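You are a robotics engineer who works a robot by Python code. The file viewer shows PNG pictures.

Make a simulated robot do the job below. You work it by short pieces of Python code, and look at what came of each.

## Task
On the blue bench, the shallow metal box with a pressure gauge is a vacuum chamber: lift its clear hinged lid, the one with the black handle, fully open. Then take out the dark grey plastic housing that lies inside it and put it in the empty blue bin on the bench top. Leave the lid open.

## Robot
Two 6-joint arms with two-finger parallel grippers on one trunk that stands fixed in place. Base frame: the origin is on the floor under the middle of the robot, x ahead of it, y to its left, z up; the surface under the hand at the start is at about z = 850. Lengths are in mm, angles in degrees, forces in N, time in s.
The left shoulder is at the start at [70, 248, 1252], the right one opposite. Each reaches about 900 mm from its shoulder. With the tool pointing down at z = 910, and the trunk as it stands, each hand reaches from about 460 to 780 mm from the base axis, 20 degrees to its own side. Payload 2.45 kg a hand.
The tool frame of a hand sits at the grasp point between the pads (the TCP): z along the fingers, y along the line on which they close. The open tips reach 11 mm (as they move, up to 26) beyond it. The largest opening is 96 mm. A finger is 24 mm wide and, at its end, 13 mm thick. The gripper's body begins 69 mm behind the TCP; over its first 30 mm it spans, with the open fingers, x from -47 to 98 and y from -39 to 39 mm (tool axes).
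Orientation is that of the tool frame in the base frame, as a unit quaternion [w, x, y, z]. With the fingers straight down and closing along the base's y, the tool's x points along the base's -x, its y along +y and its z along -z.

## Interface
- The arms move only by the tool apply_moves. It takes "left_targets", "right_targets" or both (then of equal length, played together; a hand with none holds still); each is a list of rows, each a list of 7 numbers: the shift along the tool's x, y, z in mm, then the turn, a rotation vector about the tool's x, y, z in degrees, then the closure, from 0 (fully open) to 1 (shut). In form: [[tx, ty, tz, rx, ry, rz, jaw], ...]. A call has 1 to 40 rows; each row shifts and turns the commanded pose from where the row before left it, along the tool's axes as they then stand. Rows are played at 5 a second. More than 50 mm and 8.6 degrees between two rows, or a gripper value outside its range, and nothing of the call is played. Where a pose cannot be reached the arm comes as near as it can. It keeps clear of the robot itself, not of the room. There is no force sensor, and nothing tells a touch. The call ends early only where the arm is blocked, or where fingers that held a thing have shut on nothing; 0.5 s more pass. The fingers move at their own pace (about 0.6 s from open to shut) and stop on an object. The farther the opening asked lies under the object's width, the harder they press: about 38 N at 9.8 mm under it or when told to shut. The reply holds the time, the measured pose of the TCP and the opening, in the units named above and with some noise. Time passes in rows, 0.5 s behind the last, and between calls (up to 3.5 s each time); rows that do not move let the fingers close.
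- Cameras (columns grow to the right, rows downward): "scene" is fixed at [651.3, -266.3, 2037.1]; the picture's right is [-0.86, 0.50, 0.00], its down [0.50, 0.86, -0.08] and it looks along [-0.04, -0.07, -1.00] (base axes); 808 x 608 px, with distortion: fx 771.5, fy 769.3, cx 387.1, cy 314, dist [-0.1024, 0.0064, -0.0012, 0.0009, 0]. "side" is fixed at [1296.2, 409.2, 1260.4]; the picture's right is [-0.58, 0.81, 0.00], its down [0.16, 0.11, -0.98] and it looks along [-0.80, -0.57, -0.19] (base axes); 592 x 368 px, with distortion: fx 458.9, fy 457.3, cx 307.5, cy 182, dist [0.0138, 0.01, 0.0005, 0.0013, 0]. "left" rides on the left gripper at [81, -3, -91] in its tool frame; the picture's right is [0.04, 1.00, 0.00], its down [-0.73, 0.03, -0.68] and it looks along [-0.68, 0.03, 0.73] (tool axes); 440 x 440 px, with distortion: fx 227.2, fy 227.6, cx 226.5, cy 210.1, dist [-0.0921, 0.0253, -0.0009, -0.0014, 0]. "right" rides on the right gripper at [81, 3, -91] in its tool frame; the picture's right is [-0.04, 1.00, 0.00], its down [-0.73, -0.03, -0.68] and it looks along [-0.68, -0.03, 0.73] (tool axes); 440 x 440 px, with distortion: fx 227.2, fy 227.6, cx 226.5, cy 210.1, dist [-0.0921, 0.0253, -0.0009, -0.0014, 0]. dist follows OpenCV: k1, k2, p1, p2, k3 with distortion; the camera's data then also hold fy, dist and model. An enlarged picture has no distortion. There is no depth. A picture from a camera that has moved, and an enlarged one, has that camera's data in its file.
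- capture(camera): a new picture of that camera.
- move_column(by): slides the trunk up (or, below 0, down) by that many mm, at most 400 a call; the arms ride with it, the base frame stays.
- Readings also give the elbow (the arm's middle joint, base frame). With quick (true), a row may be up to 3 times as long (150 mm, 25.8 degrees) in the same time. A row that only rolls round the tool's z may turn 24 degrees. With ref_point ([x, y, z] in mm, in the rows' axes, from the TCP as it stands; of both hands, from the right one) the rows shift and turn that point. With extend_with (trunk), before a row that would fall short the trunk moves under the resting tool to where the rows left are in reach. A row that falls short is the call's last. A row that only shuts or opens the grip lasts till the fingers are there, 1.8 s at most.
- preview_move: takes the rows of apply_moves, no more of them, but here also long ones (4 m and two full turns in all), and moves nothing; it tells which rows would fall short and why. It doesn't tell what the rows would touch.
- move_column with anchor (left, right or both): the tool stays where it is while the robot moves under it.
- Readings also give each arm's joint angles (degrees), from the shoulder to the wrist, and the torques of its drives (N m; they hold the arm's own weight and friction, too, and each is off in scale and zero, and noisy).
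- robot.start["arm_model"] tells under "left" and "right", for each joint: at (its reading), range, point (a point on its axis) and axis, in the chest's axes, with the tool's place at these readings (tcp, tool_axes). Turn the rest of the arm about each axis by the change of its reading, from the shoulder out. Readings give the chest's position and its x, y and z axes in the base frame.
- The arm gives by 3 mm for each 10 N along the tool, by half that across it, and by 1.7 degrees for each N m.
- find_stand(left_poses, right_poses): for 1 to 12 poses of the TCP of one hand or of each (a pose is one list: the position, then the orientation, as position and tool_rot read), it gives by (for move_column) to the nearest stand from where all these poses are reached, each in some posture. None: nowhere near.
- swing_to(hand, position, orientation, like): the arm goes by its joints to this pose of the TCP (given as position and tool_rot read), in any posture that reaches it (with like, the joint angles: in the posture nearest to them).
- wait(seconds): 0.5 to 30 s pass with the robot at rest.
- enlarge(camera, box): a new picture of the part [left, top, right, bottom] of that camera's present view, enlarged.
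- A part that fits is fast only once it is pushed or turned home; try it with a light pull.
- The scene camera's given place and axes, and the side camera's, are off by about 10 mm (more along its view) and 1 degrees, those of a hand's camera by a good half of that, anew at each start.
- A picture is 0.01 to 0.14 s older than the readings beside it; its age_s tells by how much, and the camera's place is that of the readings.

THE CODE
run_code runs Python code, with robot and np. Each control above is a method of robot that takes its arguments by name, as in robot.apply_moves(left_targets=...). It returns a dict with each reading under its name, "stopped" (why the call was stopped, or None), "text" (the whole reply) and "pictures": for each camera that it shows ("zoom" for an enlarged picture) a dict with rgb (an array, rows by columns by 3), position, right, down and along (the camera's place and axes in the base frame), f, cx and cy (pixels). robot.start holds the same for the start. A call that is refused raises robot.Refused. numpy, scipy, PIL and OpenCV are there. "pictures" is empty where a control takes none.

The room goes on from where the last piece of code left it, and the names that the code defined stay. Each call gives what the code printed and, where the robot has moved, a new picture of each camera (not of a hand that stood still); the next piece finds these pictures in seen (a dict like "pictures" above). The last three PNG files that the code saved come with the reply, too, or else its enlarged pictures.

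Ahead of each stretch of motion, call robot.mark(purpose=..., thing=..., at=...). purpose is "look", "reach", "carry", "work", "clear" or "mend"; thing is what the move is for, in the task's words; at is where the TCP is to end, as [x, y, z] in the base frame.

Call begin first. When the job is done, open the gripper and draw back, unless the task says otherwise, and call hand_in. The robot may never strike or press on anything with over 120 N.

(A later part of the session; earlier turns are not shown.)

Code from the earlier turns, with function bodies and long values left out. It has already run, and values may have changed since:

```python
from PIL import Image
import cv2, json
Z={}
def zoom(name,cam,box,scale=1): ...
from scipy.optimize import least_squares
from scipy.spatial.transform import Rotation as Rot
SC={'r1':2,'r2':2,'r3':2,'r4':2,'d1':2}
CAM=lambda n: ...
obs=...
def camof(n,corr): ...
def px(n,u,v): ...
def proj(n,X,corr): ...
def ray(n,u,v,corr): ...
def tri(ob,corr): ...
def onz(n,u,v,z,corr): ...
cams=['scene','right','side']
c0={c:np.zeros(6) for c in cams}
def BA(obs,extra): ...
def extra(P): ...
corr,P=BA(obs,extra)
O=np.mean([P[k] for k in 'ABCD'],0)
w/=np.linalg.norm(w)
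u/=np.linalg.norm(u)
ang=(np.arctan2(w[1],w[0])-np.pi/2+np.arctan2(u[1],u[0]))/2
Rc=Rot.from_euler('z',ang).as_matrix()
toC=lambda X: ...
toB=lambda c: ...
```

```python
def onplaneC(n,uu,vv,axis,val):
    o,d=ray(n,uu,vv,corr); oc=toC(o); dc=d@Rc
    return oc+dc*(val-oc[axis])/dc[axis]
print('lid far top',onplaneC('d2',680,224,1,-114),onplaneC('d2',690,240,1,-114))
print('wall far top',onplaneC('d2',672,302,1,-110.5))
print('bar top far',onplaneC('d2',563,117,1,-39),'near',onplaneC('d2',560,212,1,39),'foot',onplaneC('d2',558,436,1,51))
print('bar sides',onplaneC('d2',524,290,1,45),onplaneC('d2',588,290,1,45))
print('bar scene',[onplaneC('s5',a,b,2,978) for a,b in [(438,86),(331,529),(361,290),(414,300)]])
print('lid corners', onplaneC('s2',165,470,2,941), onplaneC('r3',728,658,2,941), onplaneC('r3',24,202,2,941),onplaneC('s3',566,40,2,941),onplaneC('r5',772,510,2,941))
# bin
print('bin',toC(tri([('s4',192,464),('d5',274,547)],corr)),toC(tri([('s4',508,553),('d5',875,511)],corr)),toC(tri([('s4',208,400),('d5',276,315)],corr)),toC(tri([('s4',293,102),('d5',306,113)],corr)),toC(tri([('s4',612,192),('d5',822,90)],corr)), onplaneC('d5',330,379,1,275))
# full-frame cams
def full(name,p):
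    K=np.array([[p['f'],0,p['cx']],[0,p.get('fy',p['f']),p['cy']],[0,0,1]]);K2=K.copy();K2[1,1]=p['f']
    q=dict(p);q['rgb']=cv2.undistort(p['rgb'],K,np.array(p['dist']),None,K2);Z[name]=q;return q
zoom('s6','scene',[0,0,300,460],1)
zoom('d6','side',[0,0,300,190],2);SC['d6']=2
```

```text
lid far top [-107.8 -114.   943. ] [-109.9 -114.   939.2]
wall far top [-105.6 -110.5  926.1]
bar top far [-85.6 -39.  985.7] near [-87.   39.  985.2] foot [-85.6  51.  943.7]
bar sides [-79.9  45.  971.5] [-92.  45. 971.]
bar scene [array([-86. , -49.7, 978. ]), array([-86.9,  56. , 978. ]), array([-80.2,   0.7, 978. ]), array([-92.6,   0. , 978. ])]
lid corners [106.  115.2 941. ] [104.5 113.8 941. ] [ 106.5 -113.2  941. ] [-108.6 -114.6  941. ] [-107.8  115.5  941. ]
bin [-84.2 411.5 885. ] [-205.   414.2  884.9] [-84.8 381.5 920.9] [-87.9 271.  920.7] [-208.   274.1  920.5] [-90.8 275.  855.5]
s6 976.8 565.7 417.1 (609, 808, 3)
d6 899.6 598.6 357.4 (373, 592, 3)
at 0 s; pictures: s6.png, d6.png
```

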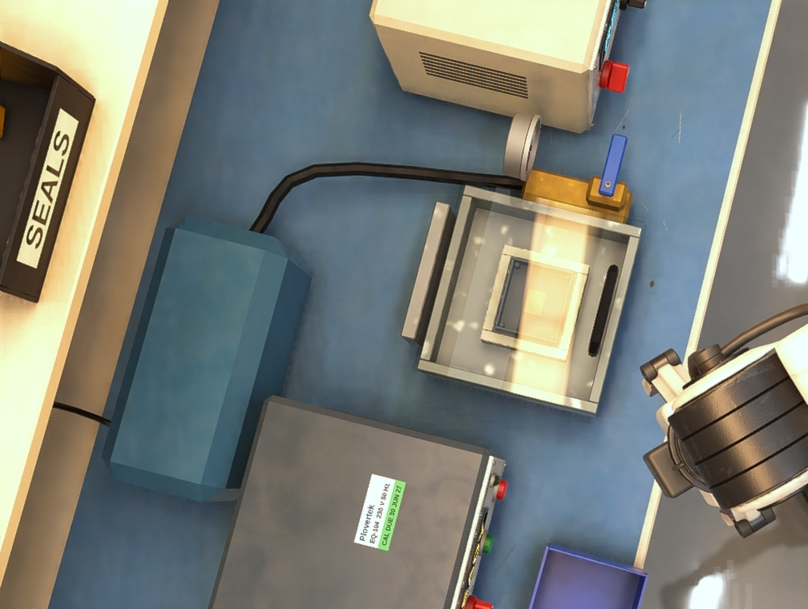

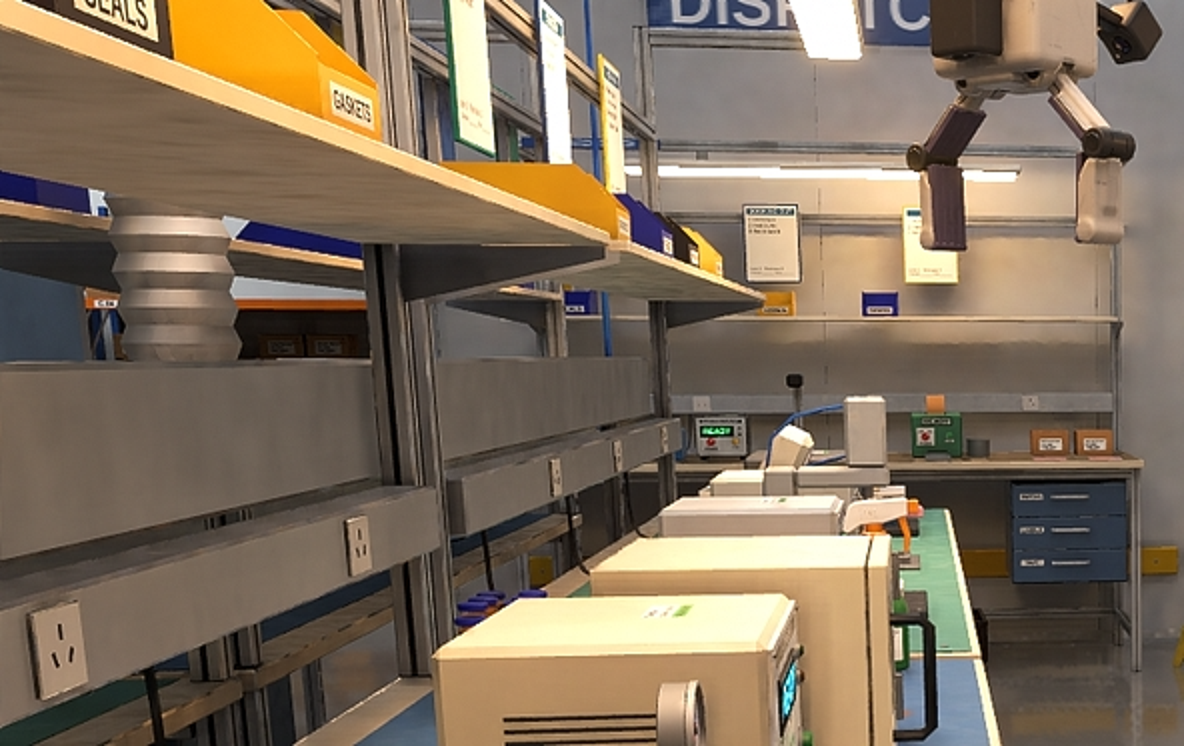

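```python
for zz in (1380,1400,1420,1440): print(zz,onplaneC('s6',170,0,2,zz),onplaneC('s6',52,403,2,zz),onplaneC('d6',0,28,2,zz),onplaneC('d6',606,245,2,zz))
AM=robot.start['arm_model']['right']
st=robot.start
def fk(q,chest=None):
    chest=np.array(st['chest position']) if chest is None else chest
    R=np.eye(3);t=np.zeros(3);pts=[]
    for i in range(7):
        a=np.array(AM['axis'][i]);p=np.array(AM['point'][i]);pts.append(R@p+t)
        Ri=Rot.from_rotvec(a*np.radians(q[i]-AM['at'][i])).as_matrix()
        t=t+R@(p-Ri@p);R=R@Ri
    CA=np.array(st['chest axes']).T
    return chest+CA@(R@np.array(AM['tcp'])+t),CA@R@np.array(AM['tool_axes']).T,[chest+CA@p for p in pts]
idx=[0,1,3,4,5,6]
def ik(p,R,q0,chest=None):
    def f(x):
        q=np.zeros(7);q[idx]=x;pp,RR,_=fk(q,chest)
        return np.r_[pp-p,200*Rot.from_matrix(R.T@RR).as_rotvec()]
    lo=np.array(AM['range'])[idx,0];hi=np.array(AM['range'])[idx,1]
    s=least_squares(f,np.clip(np.array(q0)[idx],lo+.01,hi-.01),bounds=(lo,hi));q=np.zeros(7);q[idx]=s.x
    return q,np.linalg.norm(s.fun)
def Rq(q): return Rot.from_quat([q[1],q[2],q[3],q[0]]).as_matrix()
def qR(R): q=Rot.from_matrix(R).as_quat(); return [q[3],q[0],q[1],q[2]]
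def toolR(phi,beta):
    ph,b=np.radians([phi,beta])
    z=np.array([np.cos(b)*np.cos(ph),np.sin(b),-np.cos(b)*np.sin(ph)]);y=np.array([-np.sin(ph),0,-np.cos(ph)])
    return Rc@np.array([np.cross(y,z),y,z]).T
HINGE=np.array([110.,934.]);BAR=np.array([-86.3,978.5])
def lidpt(p,th,H=None):
    H=HINGE if H is None else H;t=np.radians(th);d=np.array(p)-H
    return H+np.array([d[0]*np.cos(t)+d[1]*np.sin(t),-d[0]*np.sin(t)+d[1]*np.cos(t)])
def barpose(th,phi,beta=18,wh=-6,depth=12):
    b=lidpt(BAR,th);R=toolR(phi,beta);return toB([b[0],wh,b[1]])-depth*R[:,2],R
print(fk(st['right_joint angles'])[0],st['right_position'])
for phi0 in (30,40,50):
    q=st['right_joint angles']
    q,e=ik(*barpose(0,phi0,depth=70),q);print('pre',phi0,q,round(e,1))
    for th in (0,30,60,80,90,95):
        phi=phi0+(83-phi0)*(th/95)**2
        q,e=ik(*barpose(th,phi),q);print(th,round(phi),q,round(e,1),toC(fk(q)[2][5]))
```

```text
1380 [ 254.6  -62.8 1380. ] [ 255.9  229.  1380. ] [ 211.8  351.8 1380. ] [ 205.5 -988.2 1380. ]
1400 [ 243.8  -54.9 1400. ] [ 245.1  228.  1400. ] [ 267.3  223.6 1400. ] [  260.  -1337.9  1400. ]
1420 [ 233.  -47. 1420.] [ 234.2  227.1 1420. ] [ 322.9   95.4 1420. ] [  314.6 -1687.6  1420. ]
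1440 [ 222.2  -39.2 1440. ] [ 223.3  226.1 1440. ] [ 378.4  -32.7 1440. ] [  369.1 -2037.4  1440. ]
[ 558.9 -249.  1324.2] [562.7, -248.0, 1323.9]
pre 30 [ 120.7   19.8    0.   143.  -164.   -86.7   93.6] 19.2
0 30 [ 118.2   20.8    0.   131.9 -164.   -78.    90.9] 22.3 [-274.6  -45.5 1085.9]
30 35 [ 142.4   42.2    0.   129.8 -164.   -55.3   62.8] 1.3 [-207.2  -72.6 1192. ]
60 51 [ 150.7   44.     0.   105.3 -111.5  -23.9   12.5] 0.0 [ -80.1  -73.5 1288.1]
80 68 [138.5  38.8   0.   73.4 -25.9 -34.  -64.7] 0.0 [  40.5  -73.5 1327.3]
90 78 [123.7  35.8   0.   46.   -4.4 -56.6 -78.8] 0.0 [ 109.8  -73.6 1333.3]
95 83 [103.7  33.9   0.   10.4   8.8 -80.5 -80.6] 1.7 [ 143.7  -74.  1331.7]
pre 40 [ 133.4   32.6    0.   142.  -164.   -66.6   79.1] 14.9
0 40 [ 126.3   28.1    0.   131.2 -164.   -61.    83.2] 19.5 [-246.8  -51.2 1122.4]
30 44 [ 146.8   44.3    0.   126.8 -153.5  -43.5   54.6] 0.0 [-186.6  -73.5 1215.8]
60 57 [150.4  43.3   0.  101.1 -87.2 -22.6  -8.8] 0.0 [ -62.4  -73.5 1300.9]
80 70 [137.1  38.4   0.   70.1 -21.2 -38.2 -67.9] 0.0 [  50.4  -73.5 1331. ]
90 79 [122.6  35.6   0.   44.   -3.3 -58.7 -79. ] 0.0 [ 113.4  -73.6 1334.1]
95 83 [103.7  33.9   0.   10.4   8.8 -80.5 -80.6] 1.7 [ 143.7  -74.  1331.7]
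pre 50 [ 141.7   45.1    0.   139.1 -160.3  -52.7   64.9] 0.0
0 50 [ 132.3   37.6    0.   129.1 -164.   -46.6   74.3] 6.7 [-217.8  -68.4 1143.4]
30 53 [ 149.7   45.2    0.   122.4 -136.9  -33.    41.2] 0.0 [-162.1  -73.5 1237.3]
60 63 [149.3  42.4   0.   96.4 -63.7 -24.7 -29.4] 0.0 [ -43.5  -73.5 1311.8]
80 73 [135.4  37.9   0.   66.6 -17.2 -42.6 -70.4] 0.0 [  60.4  -73.5 1334.3]
90 80 [121.5  35.4   0.   41.8  -2.3 -60.9 -79.3] 0.0 [ 117.1  -73.6 1334.8]
95 83 [103.7  33.9   0.   10.4   8.8 -80.5 -80.6] 1.7 [ 143.7  -74.  1331.7]
at 0 s; pictures: none, as the robot has not moved
```

```python
for beta in (10,20,28):
  for phi0 in (60,70,80):
    q=st['right_joint angles']
    q,e=ik(*barpose(0,phi0,beta,depth=70),q);print('beta',beta,'pre',phi0,q,round(e,1))
    for th in (0,30,60,80,90,95):
        phi=phi0+(82-phi0)*(th/95)
        q,e=ik(*barpose(th,phi,beta),q);print('   ',th,round(phi),q,round(e,1))
```

```text
beta 10 pre 60 [ 144.6   35.1    0.   131.7 -134.8  -36.9   55. ] 0.0
    0 60 [ 134.3   33.     0.   124.1 -143.8  -33.8   63.8] 0.0
    30 67 [148.   37.5   0.  112.3 -87.9 -27.3   4.3] 0.0
    60 74 [143.6  35.9   0.   85.1 -38.6 -39.1 -46.8] 0.0
    80 79 [130.   33.5   0.   57.1 -17.4 -54.8 -67.1] 0.0
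    90 81 [117.3  32.1   0.   34.4  -7.2 -67.9 -74.4] 0.0
    95 82 [104.   31.4   0.   10.4   0.6 -80.8 -77.1] 3.5
beta 10 pre 70 [ 147.2   38.5    0.   124.2 -106.6  -28.1   26.1] 0.0
    0 70 [ 136.4   35.5    0.   118.6 -119.1  -22.7   39. ] 0.0
    30 74 [147.3  37.6   0.  107.2 -65.4 -28.8 -16.8] 0.0
    60 78 [142.   35.5   0.   81.4 -32.1 -43.3 -52.1] 0.0
    80 80 [128.8  33.3   0.   54.7 -15.6 -57.5 -68.2] 0.0
    90 81 [116.5  32.    0.   32.8  -6.5 -69.2 -74.7] 0.0
    95 82 [104.   31.4   0.   10.4   0.6 -80.8 -77.1] 3.5
beta 10 pre 80 [146.9  39.9   0.  115.5 -70.2 -27.5  -9.6] 0.0
    0 80 [136.5  36.8   0.  111.8 -75.  -19.3  -4.1] 0.0
    30 81 [145.7  37.6   0.  101.7 -46.9 -33.3 -33.7] 0.0
    60 81 [140.2  35.2   0.   77.4 -26.6 -48.  -56.4] 0.0
    80 82 [127.4  33.1   0.   52.  -13.8 -60.3 -69.3] 0.0
    90 82 [115.6  31.9   0.   31.1  -5.8 -70.7 -74.9] 0.0
    95 82 [104.   31.4   0.   10.4   0.6 -80.8 -77.1] 3.5
beta 20 pre 60 [ 149.5   53.8    0.   133.7 -142.7  -39.3   44.6] 0.0
    0 60 [ 136.3   44.2    0.   125.6 -158.8  -33.    65.6] 0.0
    30 67 [151.5  47.2   0.  114.2 -95.7 -23.3   3.7] 0.0
    60 74 [146.4  42.    0.   87.4 -33.2 -33.5 -55.5] 0.0
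    80 79 [132.4  37.9   0.   60.3  -9.4 -50.1 -75.4] 0.0
    90 81 [120.4  35.9   0.   39.8   0.7 -62.8 -81. ] 0.0
    95 82 [108.8  34.8   0.   19.9   7.9 -74.4 -82.3] 0.0
beta 20 pre 70 [ 152.5   55.     0.   126.4 -115.5  -30.3   21.1] 0.0
    0 70 [ 138.6   45.7    0.   120.2 -135.8  -20.3   45.6] 0.0
    30 74 [150.6  46.5   0.  109.3 -69.1 -23.9 -19.7] 0.0
    60 78 [144.8  41.4   0.   83.8 -26.5 -38.  -60.3] 0.0
    80 80 [131.2  37.6   0.   58.1  -7.8 -52.8 -76. ] 0.0
    90 81 [119.7  35.8   0.   38.6   1.2 -64.  -81. ] 0.0
    95 82 [108.8  34.8   0.   19.9   7.9 -74.4 -82.3] 0.0
beta 20 pre 80 [152.   53.9   0.  117.9 -80.2 -27.1  -9.6] 0.0
    0 80 [138.8  45.9   0.  113.7 -84.3 -14.1  -2.3] 0.0
    30 81 [148.9  45.6   0.  104.  -47.  -28.1 -38.7] 0.0
    60 81 [143.   40.8   0.   80.1 -20.9 -42.7 -64. ] 0.0
    80 82 [130.   37.4   0.   55.7  -6.2 -55.5 -76.5] 0.0
    90 82 [119.   35.7   0.   37.3   1.8 -65.2 -81. ] 0.0
    95 82 [108.8  34.8   0.   19.9   7.9 -74.4 -82.3] 0.0
beta 28 pre 60 [ 158.4   76.     0.   133.5 -138.2  -43.    20.9] 0.0
    0 60 [ 139.3   54.4    0.   125.2 -164.   -28.9   59.8] 5.9
    30 67 [154.2  55.7   0.  114.7 -98.4 -20.6  -0.8] 0.0
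    60 74 [148.1  47.    0.   88.4 -26.3 -30.2 -65.3] 0.0
    80 79 [133.5  41.4   0.   61.9  -1.5 -47.9 -83.6] 0.0
    90 81 [121.6  38.9   0.   42.4   8.3 -60.5 -87.4] 0.0
    95 82 [111.7  37.6   0.   26.   14.5 -70.3 -87.6] 0.0
beta 28 pre 70 [ 160.3   73.5    0.   126.7 -114.5  -36.3    6.1] 0.0
    0 70 [ 140.3   54.3    0.   120.5 -146.7  -17.5   47.9] 0.0
    30 74 [153.2  54.2   0.  110.1 -69.6 -20.9 -25. ] 0.0
    60 78 [146.5  46.1   0.   85.1 -20.  -34.8 -69.1] 0.0
    80 80 [132.4  41.1   0.   59.8  -0.2 -50.4 -83.6] 0.0
    90 81 [121.   38.8   0.   41.3   8.7 -61.6 -87.3] 0.0
    95 82 [111.7  37.6   0.   26.   14.5 -70.3 -87.6] 0.0
beta 28 pre 80 [157.8  67.9   0.  118.7 -85.5 -30.6 -14. ] 0.0
    0 80 [140.3  53.5   0.  114.3 -87.7 -10.3  -5.3] 0.0
    30 81 [151.3  52.5   0.  105.1 -45.4 -24.9 -44.7] 0.0
    60 81 [144.7  45.3   0.   81.6 -14.8 -39.6 -71.8] 0.0
    80 82 [131.2  40.7   0.   57.6   1.1 -53.1 -83.6] 0.0
    90 82 [120.3  38.7   0.   40.2   9.2 -62.7 -87.1] 0.0
    95 82 [111.7  37.6   0.   26.   14.5 -70.3 -87.6] 0.0
at 0 s; pictures: none, as the robot has not moved
```

```python
CMD={'p':np.array(st['right_position'],float),'R':np.diag([-1.,1,-1]),'j':0.0}
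def rows_from(poses):
    p,R=CMD['p'],CMD['R'];rows=[]
    for p2,R2,j in poses:
        rows.append([*(R.T@(p2-p)),*np.degrees(Rot.from_matrix(R.T@R2).as_rotvec()),j]);p,R=p2,R2
    return [[float(x) for x in r] for r in rows]
def ease(n): 
    t=np.arange(1,n+1)/n; return t*t*(3-2*t)
def slerp(R1,R2,s): return R1@Rot.from_rotvec(s*Rot.from_matrix(R1.T@R2).as_rotvec()).as_matrix()
def bez(pts,s):
    pts=[np.array(p,float) for p in pts]
    while len(pts)>1: pts=[a+(b-a)*s for a,b in zip(pts,pts[1:])]
    return pts[0]
def seg(p2,R2,j2,n,via=(),frm=None,rs=1.0):
    p,R,j=frm if frm else (CMD['p'],CMD['R'],CMD['j'])
    return [(bez([p,*via,p2],s),slerp(R,R2,min(1,s/rs)),j+(j2-j)*min(1,s/rs)) for s in ease(n)]
def preview(poses):
    rows=rows_from(poses);a=np.array(rows)
    print('rows',len(rows),'max step',np.linalg.norm(a[:,:3],axis=1).max().round(1),np.linalg.norm(a[:,3:6],axis=1).max().round(1))
    r=robot.preview_move(right_targets=rows);print(r['text']);return r
def go(poses):
    global last
    r=robot.apply_moves(right_targets=rows_from(poses));last=r
    CMD['p'],CMD['R'],CMD['j']=poses[-1]
    print('stopped',r['stopped'],'| meas C',toC(r['right_position']),'cmd C',toC(CMD['p']),'err tool',CMD['R'].T@(np.array(r['right_position'])-CMD['p']),'rot err',np.degrees(Rot.from_matrix(CMD['R'].T@Rq(r['right_tool_rot'])).as_rotvec()),'gap',r['right_finger_gap'])
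    print('q',r['right_joint angles'],'tau',r['right_joint torques'],'chest',r['chest position'])
    if r['stopped']: print(r['text'])
    return r
BETA=14;PHI0=68
p,R=barpose(0,PHI0,BETA,wh=-4,depth=72)
path=seg(p,R,0.55,13,via=[p-90*R[:,2]],rs=0.95)
preview(path)
q=st['right_joint angles']
for pp,RR,j in path:
    q,e=ik(pp,RR,q);print(toC(pp),q,round(e,1))
```

```text
rows 13 max step 44.6 6.6
every row is in reach
[-179.4  138.8 1317.2] [156.1   0.4   0.   82.6  -0.7 -73.2  -0.8] 0.0
[-176.1  121.9 1298.9] [157.5   2.1   0.   88.2  -3.1 -67.8  -2.8] 0.0
[-171.1   98.  1272.1] [159.1   4.9   0.   95.7  -7.4 -60.2  -5. ] 0.0
[-164.8   70.8 1239.8] [160.2   8.9   0.  103.6 -14.3 -51.5  -6.2] 0.0
[-157.5   43.7 1205.1] [160.6  14.2   0.  111.  -25.  -43.   -4.7] 0.0
[-149.8   19.6 1170.5] [160.2  20.5   0.  117.2 -40.3 -36.1   0.7] 0.0
[-141.9    0.4 1138.2] [159.1  27.2   0.  121.9 -59.4 -32.1   9.3] 0.0
[-134.4  -12.9 1109.6] [157.4  33.5   0.  125.  -78.3 -30.9  17.7] 0.0
[-127.4  -20.5 1085.9] [155.3  38.6   0.  126.8 -93.9 -31.   23.6] 0.0
[-121.4  -23.5 1067.3] [ 153.1   42.1    0.   127.6 -105.5  -31.1   27.2] 0.0
[-116.7  -23.3 1054.1] [ 151.2   44.     0.   127.8 -113.8  -30.9   29.5] 0.0
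[-113.6  -22.1 1046. ] [ 149.5   44.     0.   127.3 -116.8  -30.2   31.3] 0.0
[-112.5  -21.4 1043.3] [ 148.9   43.7    0.   127.  -117.5  -29.8   32.1] 0.0
at 0 s; pictures: scene, side
```

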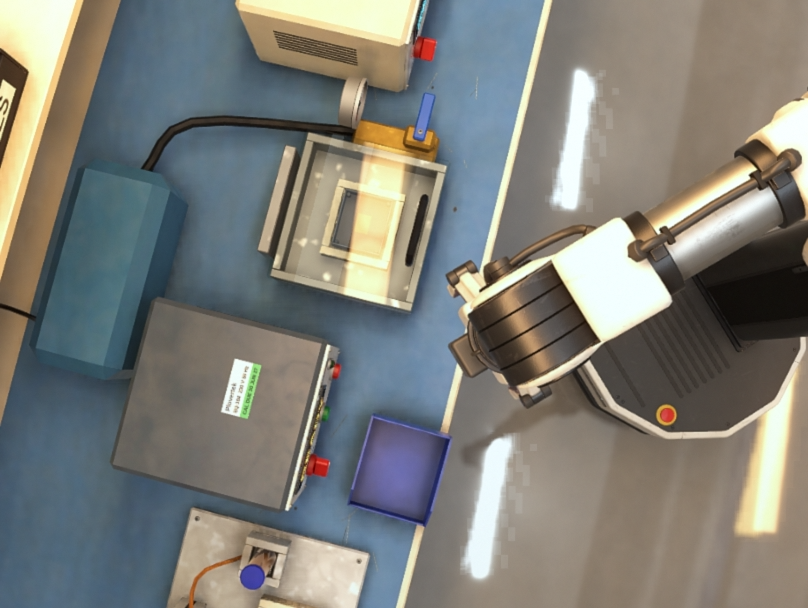

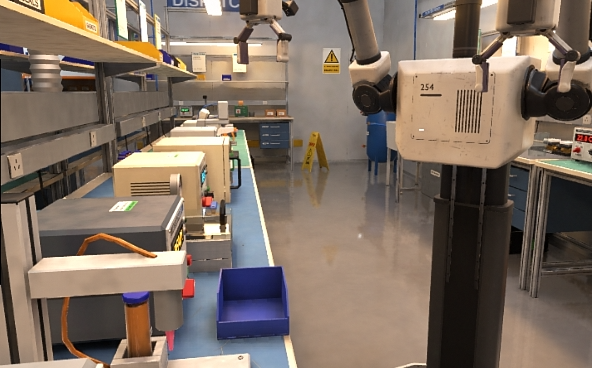

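```python
robot.mark(purpose='reach',thing='black handle of the lid',at=[float(x) for x in barpose(0,PHI0,BETA,wh=-4)[0]])
go(path)
zoom('q0','right',[0,0,440,440],2);SC['q0']=2
zoom('q1','right',[110,120,340,350],2);SC['q1']=2
zoom('d7','side',[165,130,300,260],2);SC['d7']=2
```

```text
stopped None | meas C [-111.6  -22.1 1044.4] cmd C [-112.5  -21.4 1043.3] err tool [ 0.5 -1.3 -0.9] rot err [-0.1 -0.2 -0.1] gap 43.4
q [149.7, 44.8, 0.0, 127.7, -117.6, -30.8, 31.3] tau [14.55, -8.86, 0.5, -2.48, -0.21, -0.2, -0.04] chest [2.8, -1.6, 1252.5]
q0 208.6 224.8 209.5 (440, 440, 3)
q1 411.5 222.1 170.4 (440, 440, 3)
d7 1313.6 510.4 149.4 (373, 592, 3)
at 4 s; pictures: scene, right, side, q0.png, q1.png, d7.png
```

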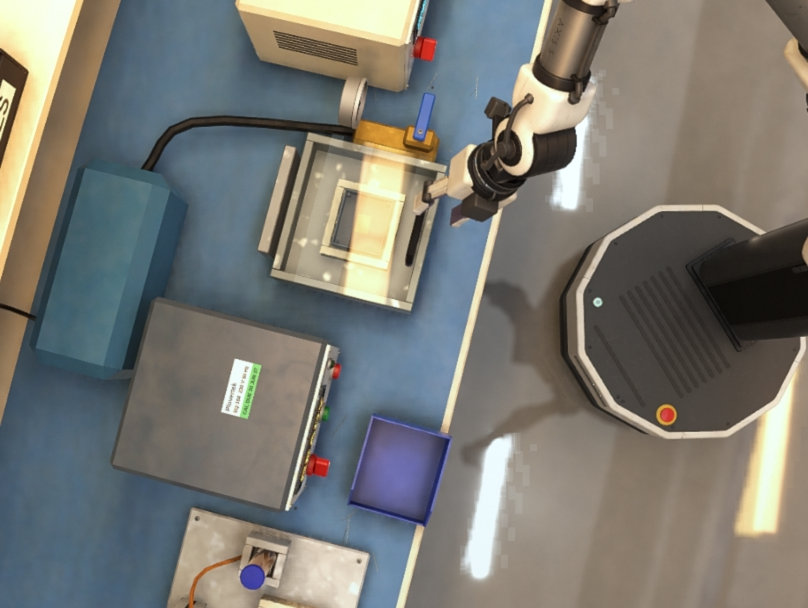

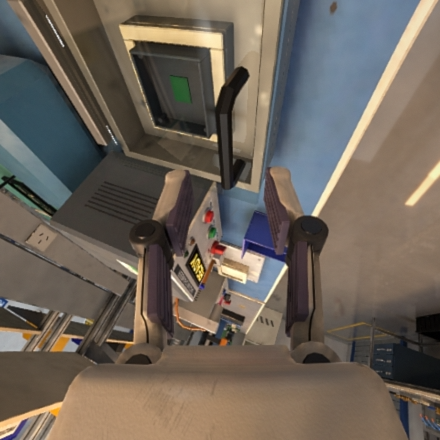

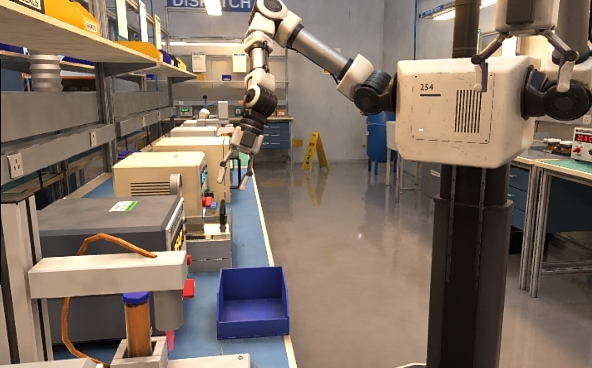

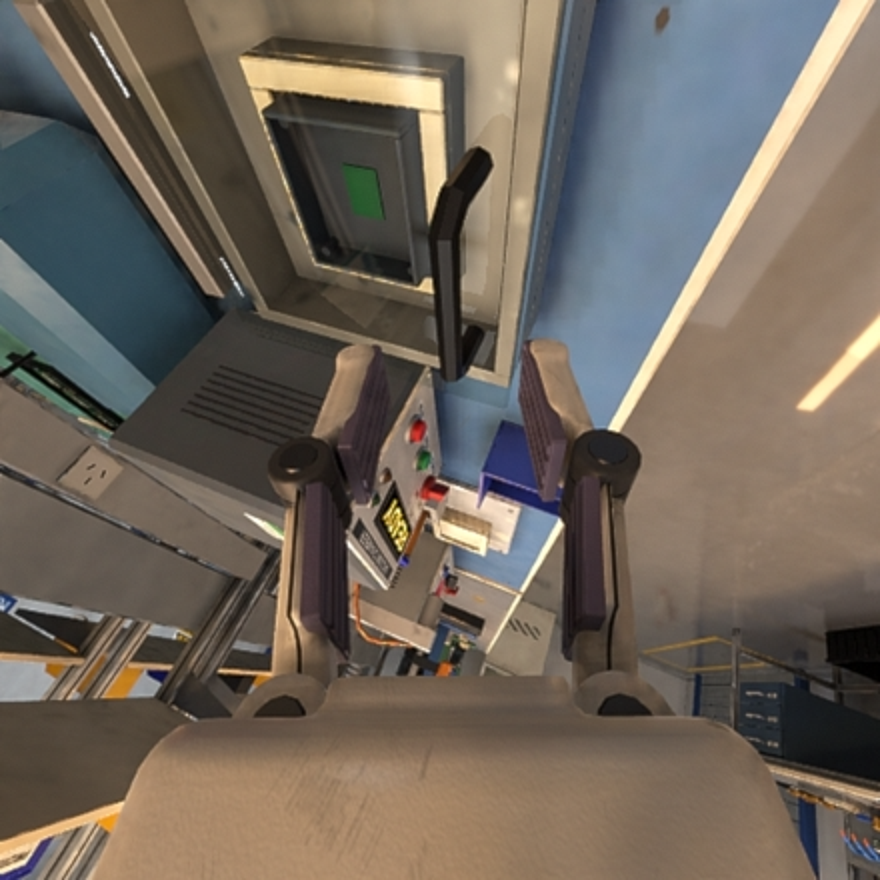

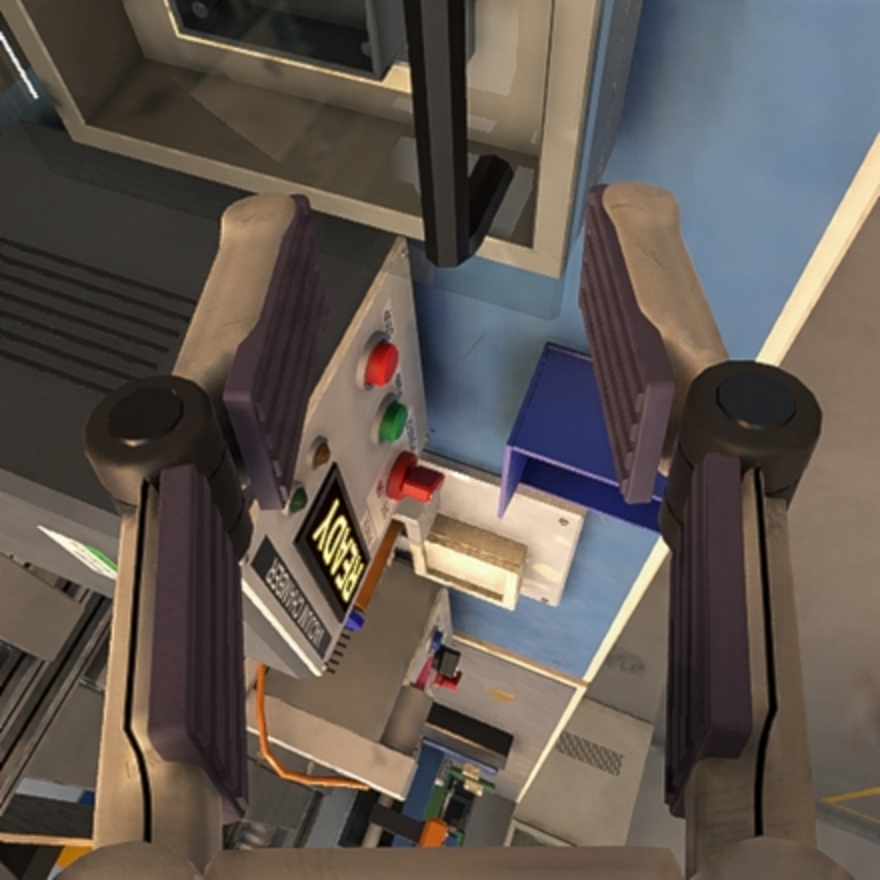

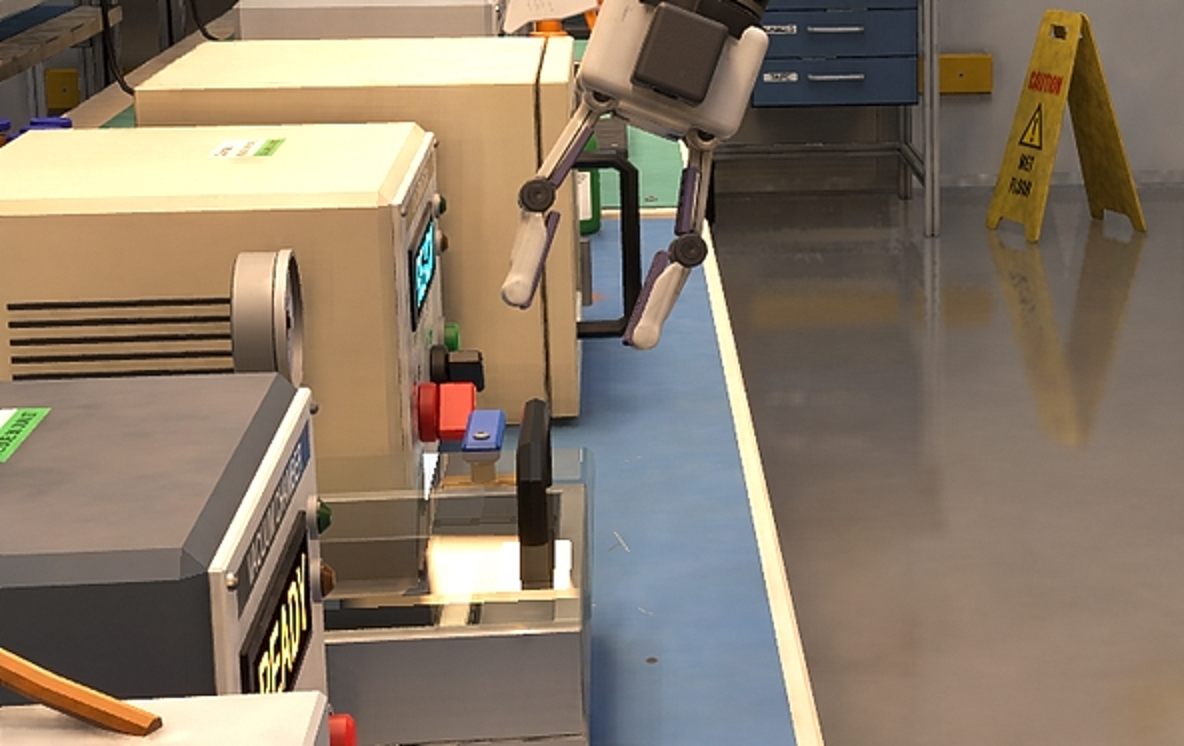

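```python
CAM=lambda n:{'s':'scene','r':'right','q':'right','d':'side'}[n[0]]
new={'Nbg':('q0',240,55),'spot':('q0',661,20),'Gbg':('q0',343,164),'Gfg':('q0',376,169),'Gfl':('q0',385,221),'Gbl':('q0',357,215),'C':('q1',560,278),'B':('q1',76,143),'bin1':('q1',508,447)}
for k,(n,a,b) in new.items(): print(k,proj(n,P[k],corr)*2+.5,(a,b))
for k,v in new.items(): obs[k].append(v)
corr,P=BA(obs,extra)
for k in P: print(k,toC(P[k]))
def overlay(n,lines,out):
    s=SC.get(n,1);im=cv2.resize(Z[n]['rgb'],None,fx=s,fy=s,interpolation=cv2.INTER_CUBIC)
    for L in lines:
        pp=(proj(n,toB(L),corr)+.5)*s-.5
        cv2.polylines(im,[np.round(pp*16).astype(np.int32)],False,(255,0,0),1,cv2.LINE_AA,4)
    Image.fromarray(im).save(out)
hl=[[-86.3,-49,942],[-86.3,-49,968],[-86.3,-38,978.5],[-86.3,38,978.5],[-86.3,49,968],[-86.3,49,942]]
zoom('q2','right',[100,0,300,200],2);SC['q2']=2
overlay('q2',[hl],'o1.png');overlay('r2',[hl],'o2.png')
```

```text
Nbg [242.8  55.5] (240, 55)
spot [661.   17.8] (661, 20)
Gbg [344.4 161.8] (343, 164)
Gfg [378.1 164.7] (376, 169)
Gfl [386.2 217.4] (385, 221)
Gbl [356.3 212.7] (357, 215)
C [562.4 274.6] (560, 278)
B [ 77.9 138. ] (76, 143)
bin1 [507.9 445.4] (508, 447)
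cost 8.656294957544459 71
scene [-3.9  1.8  0.9 -0.5 -0.4  0.5]
right [ 0.9 -1.  -0.9 -0.1 -0.2 -0.2]
side [-0.9  0.8  3.   0.  -0.5 -0.2]
A [ 580.3 -626.5  931.6] [ 584.9 -629.4  926.7] [np.float64(0.6), np.float64(0.1), np.float64(0.3)]
B [ 729.6 -471.   934.7] [ 740.3 -473.1  926.9] [np.float64(1.1), np.float64(1.2), np.float64(0.7)]
C [ 584.4 -325.3  929.6] [ 591.9 -325.1  926.8] [np.float64(0.5), np.float64(0.6), np.float64(0.6), np.float64(0.4)]
D [ 418.6 -487.1  922.5] [ 437.  -481.6  926.7] [np.float64(0.3), np.float64(0.3)]
Hbg [ 617.1 -622.7  947.8] [ 624.5 -626.1  939.7] [np.float64(0.4), np.float64(0.3)]
Hfg [ 606.  -611.5  948.7] [ 613.4 -615.   939.8] [np.float64(0.9), np.float64(0.6)]
Hbl [ 724.6 -506.4  957.1] [ 736.8 -512.8  939.7] [np.float64(0.8), np.float64(0.5)]
Hfl [ 713.9 -496.1  956.1] [ 725.8 -502.   939.6] [np.float64(1.3), np.float64(1.1)]
Nbg [ 575.6 -547.6  916.1] [ 580.9 -551.1  908.8] [np.float64(2.3), np.float64(0.3), np.float64(0.6), np.float64(1.0)]
Nbl [ 650.4 -463.1  931.6] [ 661.7 -469.3  908.9] [np.float64(0.5), np.float64(0.4)]
Nfl [ 578.2 -389.5  949.4] [ 589.2 -396.7  909. ] [np.float64(3.6), np.float64(1.0)]
Gbg [ 574.  -488.6  917.1] [ 582.2 -491.   906.2] [np.float64(0.1), np.float64(0.0), np.float64(0.1)]
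Gfg [ 560.  -475.   916.9] [ 568.1 -477.1  905.1] [np.float64(1.3), np.float64(0.5), np.float64(0.4)]
Gfl [ 579.2 -455.2  917.8] [ 587.7 -456.7  906.7] [np.float64(0.7), np.float64(0.3), np.float64(0.3)]
Gbl [ 593.  -468.6  916.9] [ 601.8 -470.6  906.8] [np.float64(0.4), np.float64(0.3), np.float64(0.8)]
Bbg [ 572.8 -516.5  932.3] [ 580.6 -520.9  917.4] [np.float64(0.6), np.float64(0.2)]
Bbl [ 621.6 -464.   939. ] [ 631.9 -470.   916.3] [np.float64(1.0), np.float64(0.6)]
Bfg [ 531.1 -474.4  935.2] [ 538.3 -478.4  917.8] [np.float64(0.1), np.float64(0.0)]
Bfl [ 579.7 -420.7  946.5] [ 589.1 -426.7  918.2] [np.float64(0.8), np.float64(0.2)]
bin1 [ 708.4 -224.9  924.4] [ 716.9 -224.1  922.2] [np.float64(1.5), np.float64(0.4), np.float64(0.7), np.float64(0.4)]
bin2 [ 625.1 -137.5  922.6] [ 634.4 -137.3  922.1] [np.float64(0.7), np.float64(0.3), np.float64(0.3)]
spot [ 437.  -430.6  854.9] [ 446.4 -430.2  852.7] [np.float64(0.3), np.float64(0.2), np.float64(0.2)]
valve [ 429.2 -546.8  942.1] [ 446.7 -541.3  945.3] [np.float64(0.2), np.float64(0.1)]
floorbg [ 580.5 -609.6  890.2] [ 585.7 -613.9  882.2] [np.float64(1.0), np.float64(0.4), np.float64(0.5)]
scr [ 731.7 -242.8  897.2] [ 752.6 -241.9  852.7] [np.float64(0.9), np.float64(0.6)]
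A [ 104.2 -109.7  926.7]
B [104.1 110.8 926.9]
C [-105.5  111.   926.8]
D [-104.9 -109.2  926.7]
Hbg [129.9 -79.3 939.7]
Hfg [114.3 -79.3 939.8]
Hbl [129.6  80.2 939.7]
Hfl [114.2  80.1 939.6]
Nbg [ 46.1 -56.9 908.8]
Nbl [ 45.7  58.  908.9]
Nfl [-56.9  58.3 909. ]
Gbg [  4.7 -13.4 906.2]
Gfg [-15.1 -13.5 905.1]
Gfl [-15.7  14.8 906.7]
Gbl [  4.1  14.8 906.8]
Bbg [ 24.6 -35.7 917.4]
Bbl [ 25.1  36.5 916.3]
Bfg [-35.4 -35.5 917.8]
Bfl [-35.8  37.1 918.2]
bin1 [-88.2 270.8 922.2]
bin2 [-207.9  274.1  922.1]
spot [-134.5  -66.1  852.7]
valve [ -55.9 -144.6  945.3]
floorbg [ 93.9 -98.1 882.2]
scr [-50.3 283.4 852.7]
q2 462.2 277.8 460.5 (440, 440, 3)
at 4 s; pictures: q2.png, o1.png, o2.png
```

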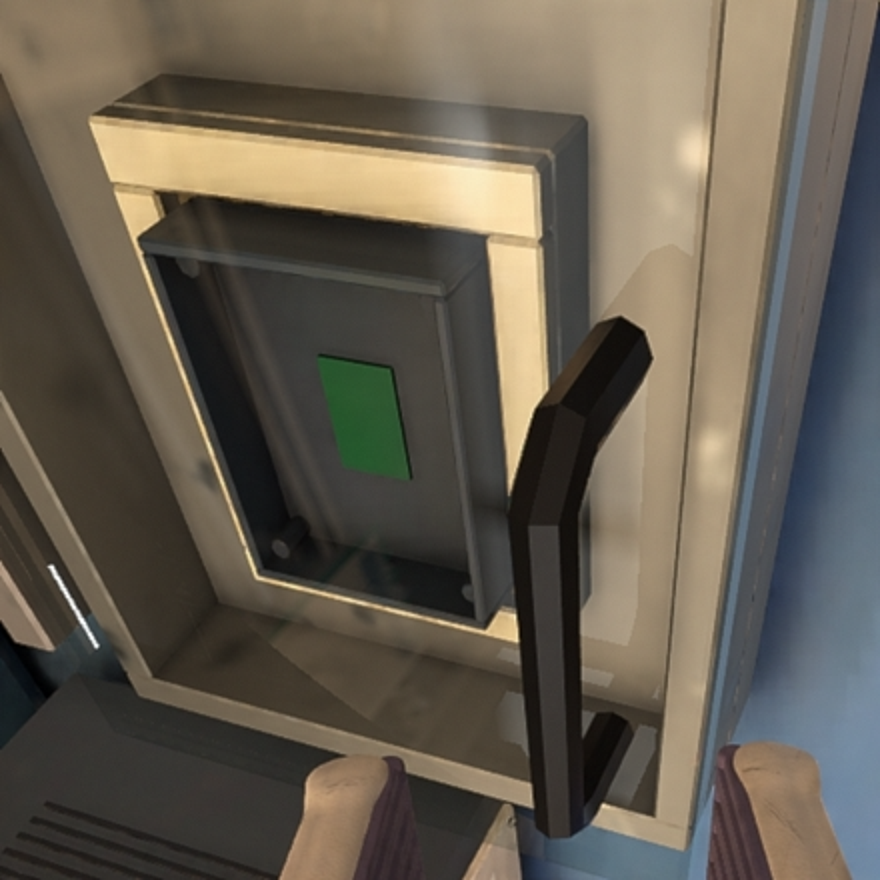

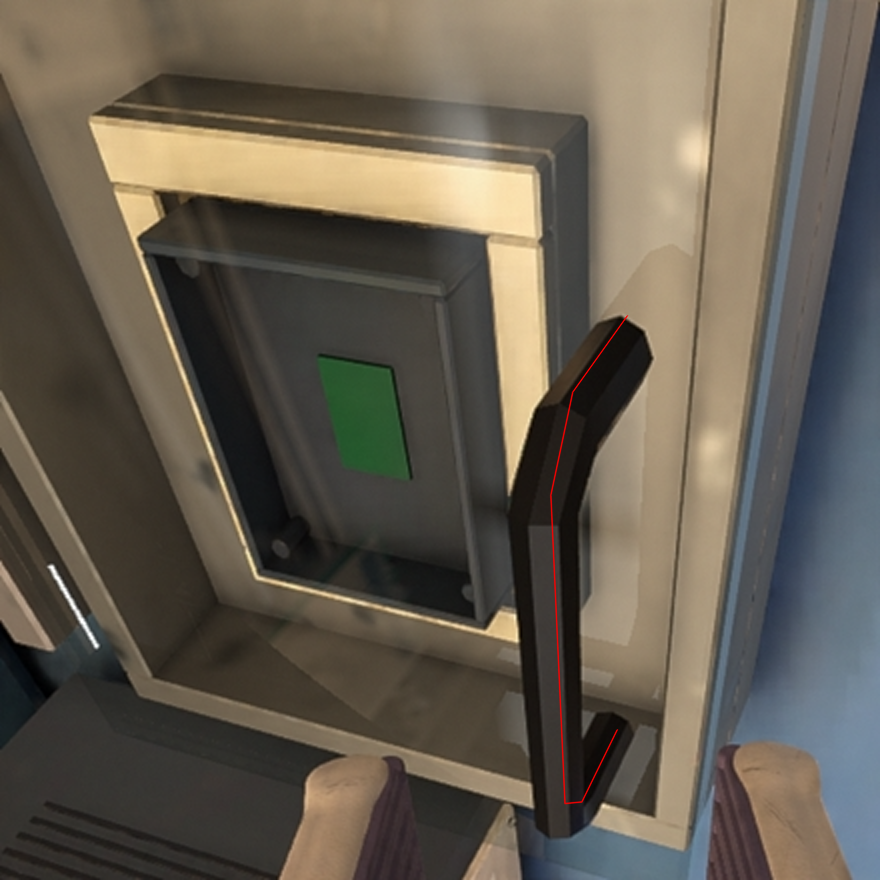

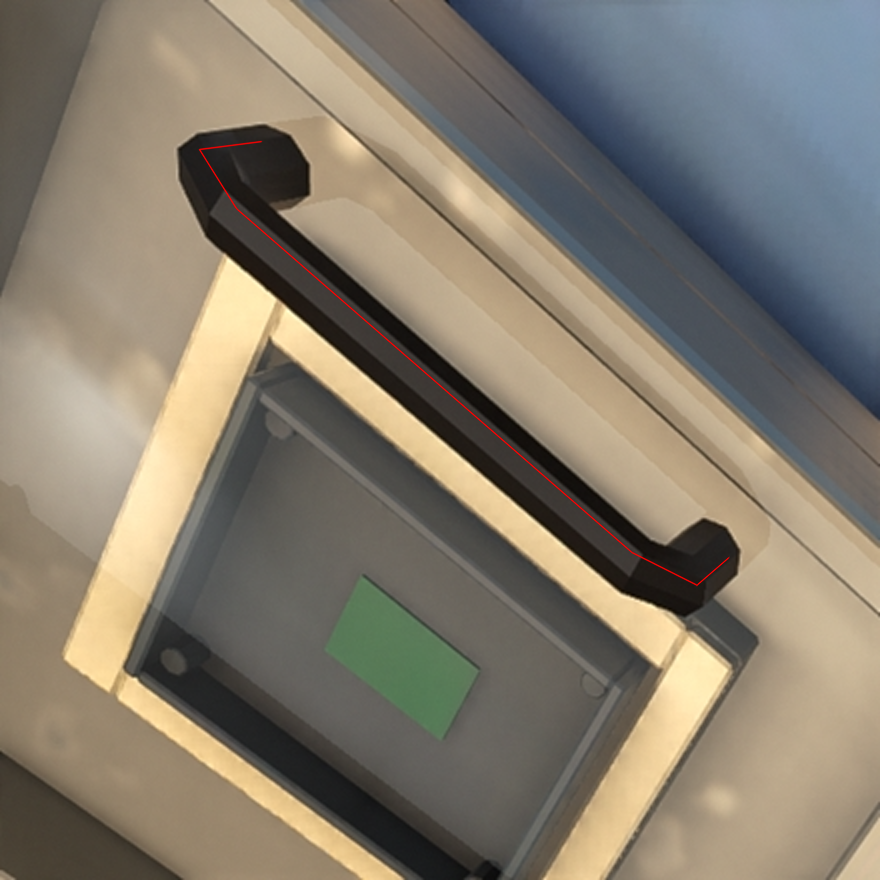

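```python
BAR=np.array([-86.,980.]);HINGE=np.array([112.,936.])
p,R=barpose(0,PHI0,BETA,wh=-4,depth=10)
robot.mark(purpose='reach',thing='black handle of the lid',at=[float(x) for x in p])
JG=0.95
go(seg(p,R,0.62,5)+[(p,R,JG)])
zoom('q3','right',[110,120,340,350],2);SC['q3']=2
zoom('d8','side',[175,160,275,260],2);SC['d8']=2
```

```text
stopped None | meas C [-89.1  -7.1 988.8] cmd C [-89.6  -6.4 989. ] err tool [ 0.8 -0.4  0.2] rot err [-0.  -0.  -0.1] gap 11.5
q [137.4, 39.2, 0.0, 121.0, -133.0, -24.2, 48.6] tau [14.22, -8.02, -0.06, -0.76, 0.03, 0.44, -0.07] chest [4.5, -1.8, 1251.4]
q3 411.5 222.1 170.4 (440, 440, 3)
d8 1706.9 602.8 82.0 (373, 592, 3)
at 6 s; pictures: scene, right, side, q3.png, d8.png
```

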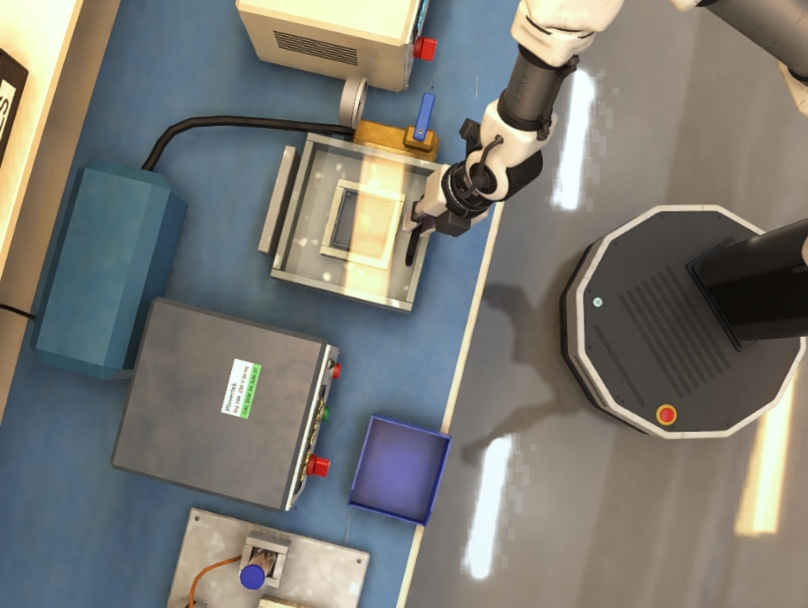

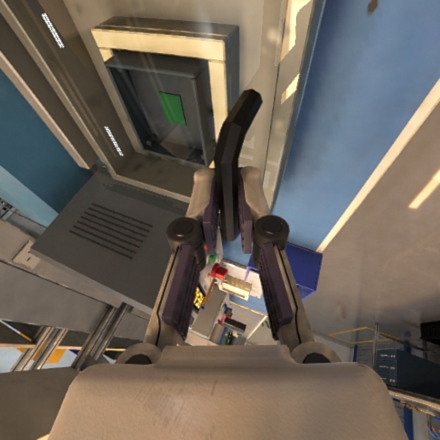

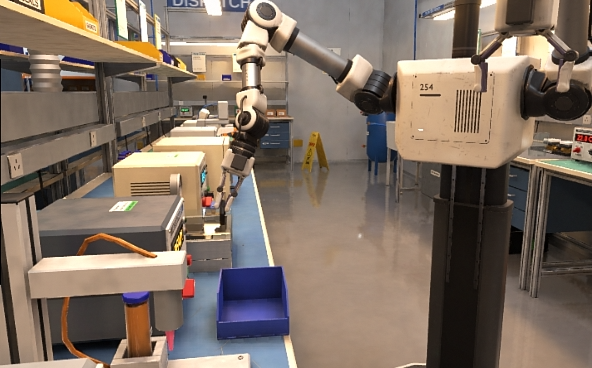

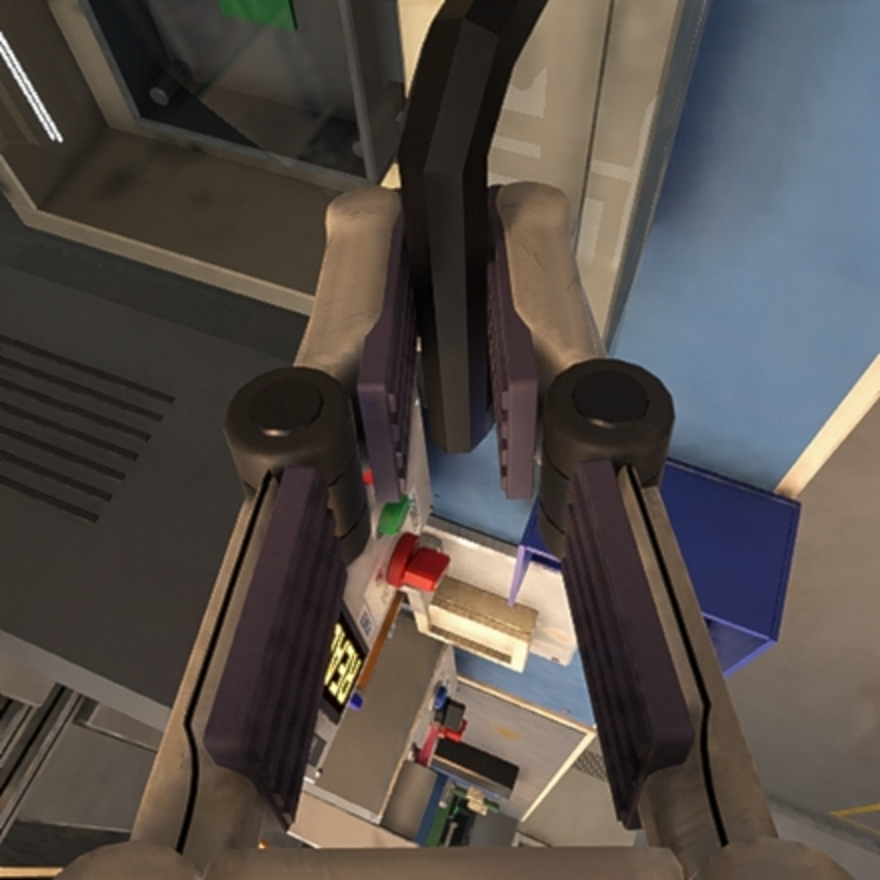

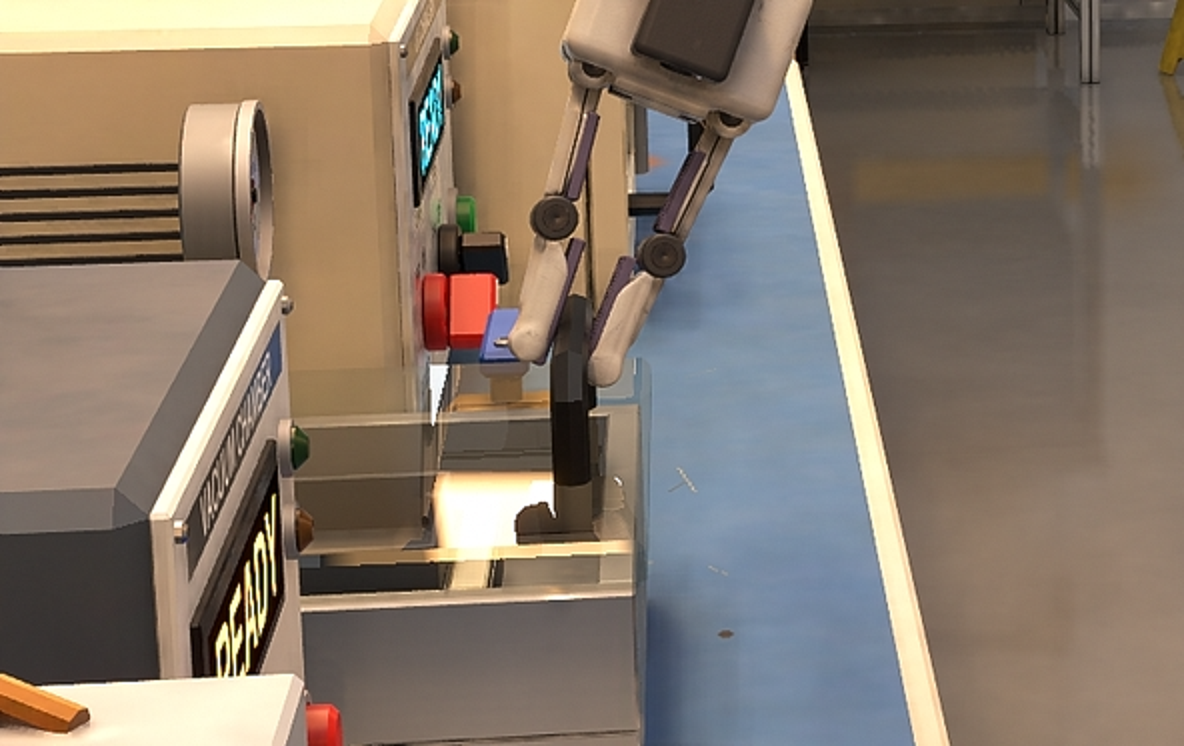

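```python
def phi_of(th): return PHI0+(81-PHI0)*th/95
def arc(t0,t1,n,depth=10): return [(*barpose(t,phi_of(t),BETA,wh=-4,depth=depth),JG) for t in t0+(t1-t0)*ease(n)]
robot.mark(purpose='work',thing='clear hinged lid',at=[float(x) for x in arc(0,94,2)[-1][0]])
go(arc(0,30,10))
zoom('q4','right',[0,0,440,440],2);SC['q4']=2
zoom('d9','side',[140,140,270,240],2);SC['d9']=2
zoom('s7','scene',[240,110,480,320],1)
```

```text
stopped None | meas C [ -46.3   -5.5 1084.3] cmd C [ -40.5   -6.4 1082.3] err tool [-1.8  4.9 -3.3] rot err [-0.7  0.2  0.2] gap 11.5
q [149.5, 41.2, 0.0, 110.1, -72.2, -26.6, -12.5] tau [17.31, -9.7, 0.46, -10.57, -1.74, 0.84, -0.1] chest [2.1, -0.3, 1251.0]
q4 208.6 224.8 209.5 (440, 440, 3)
d9 1706.9 677.0 156.8 (373, 592, 3)
s7 2208.5 482.9 591.6 (609, 808, 3)
at 8 s; pictures: scene, right, side, q4.png, d9.png, s7.png
```

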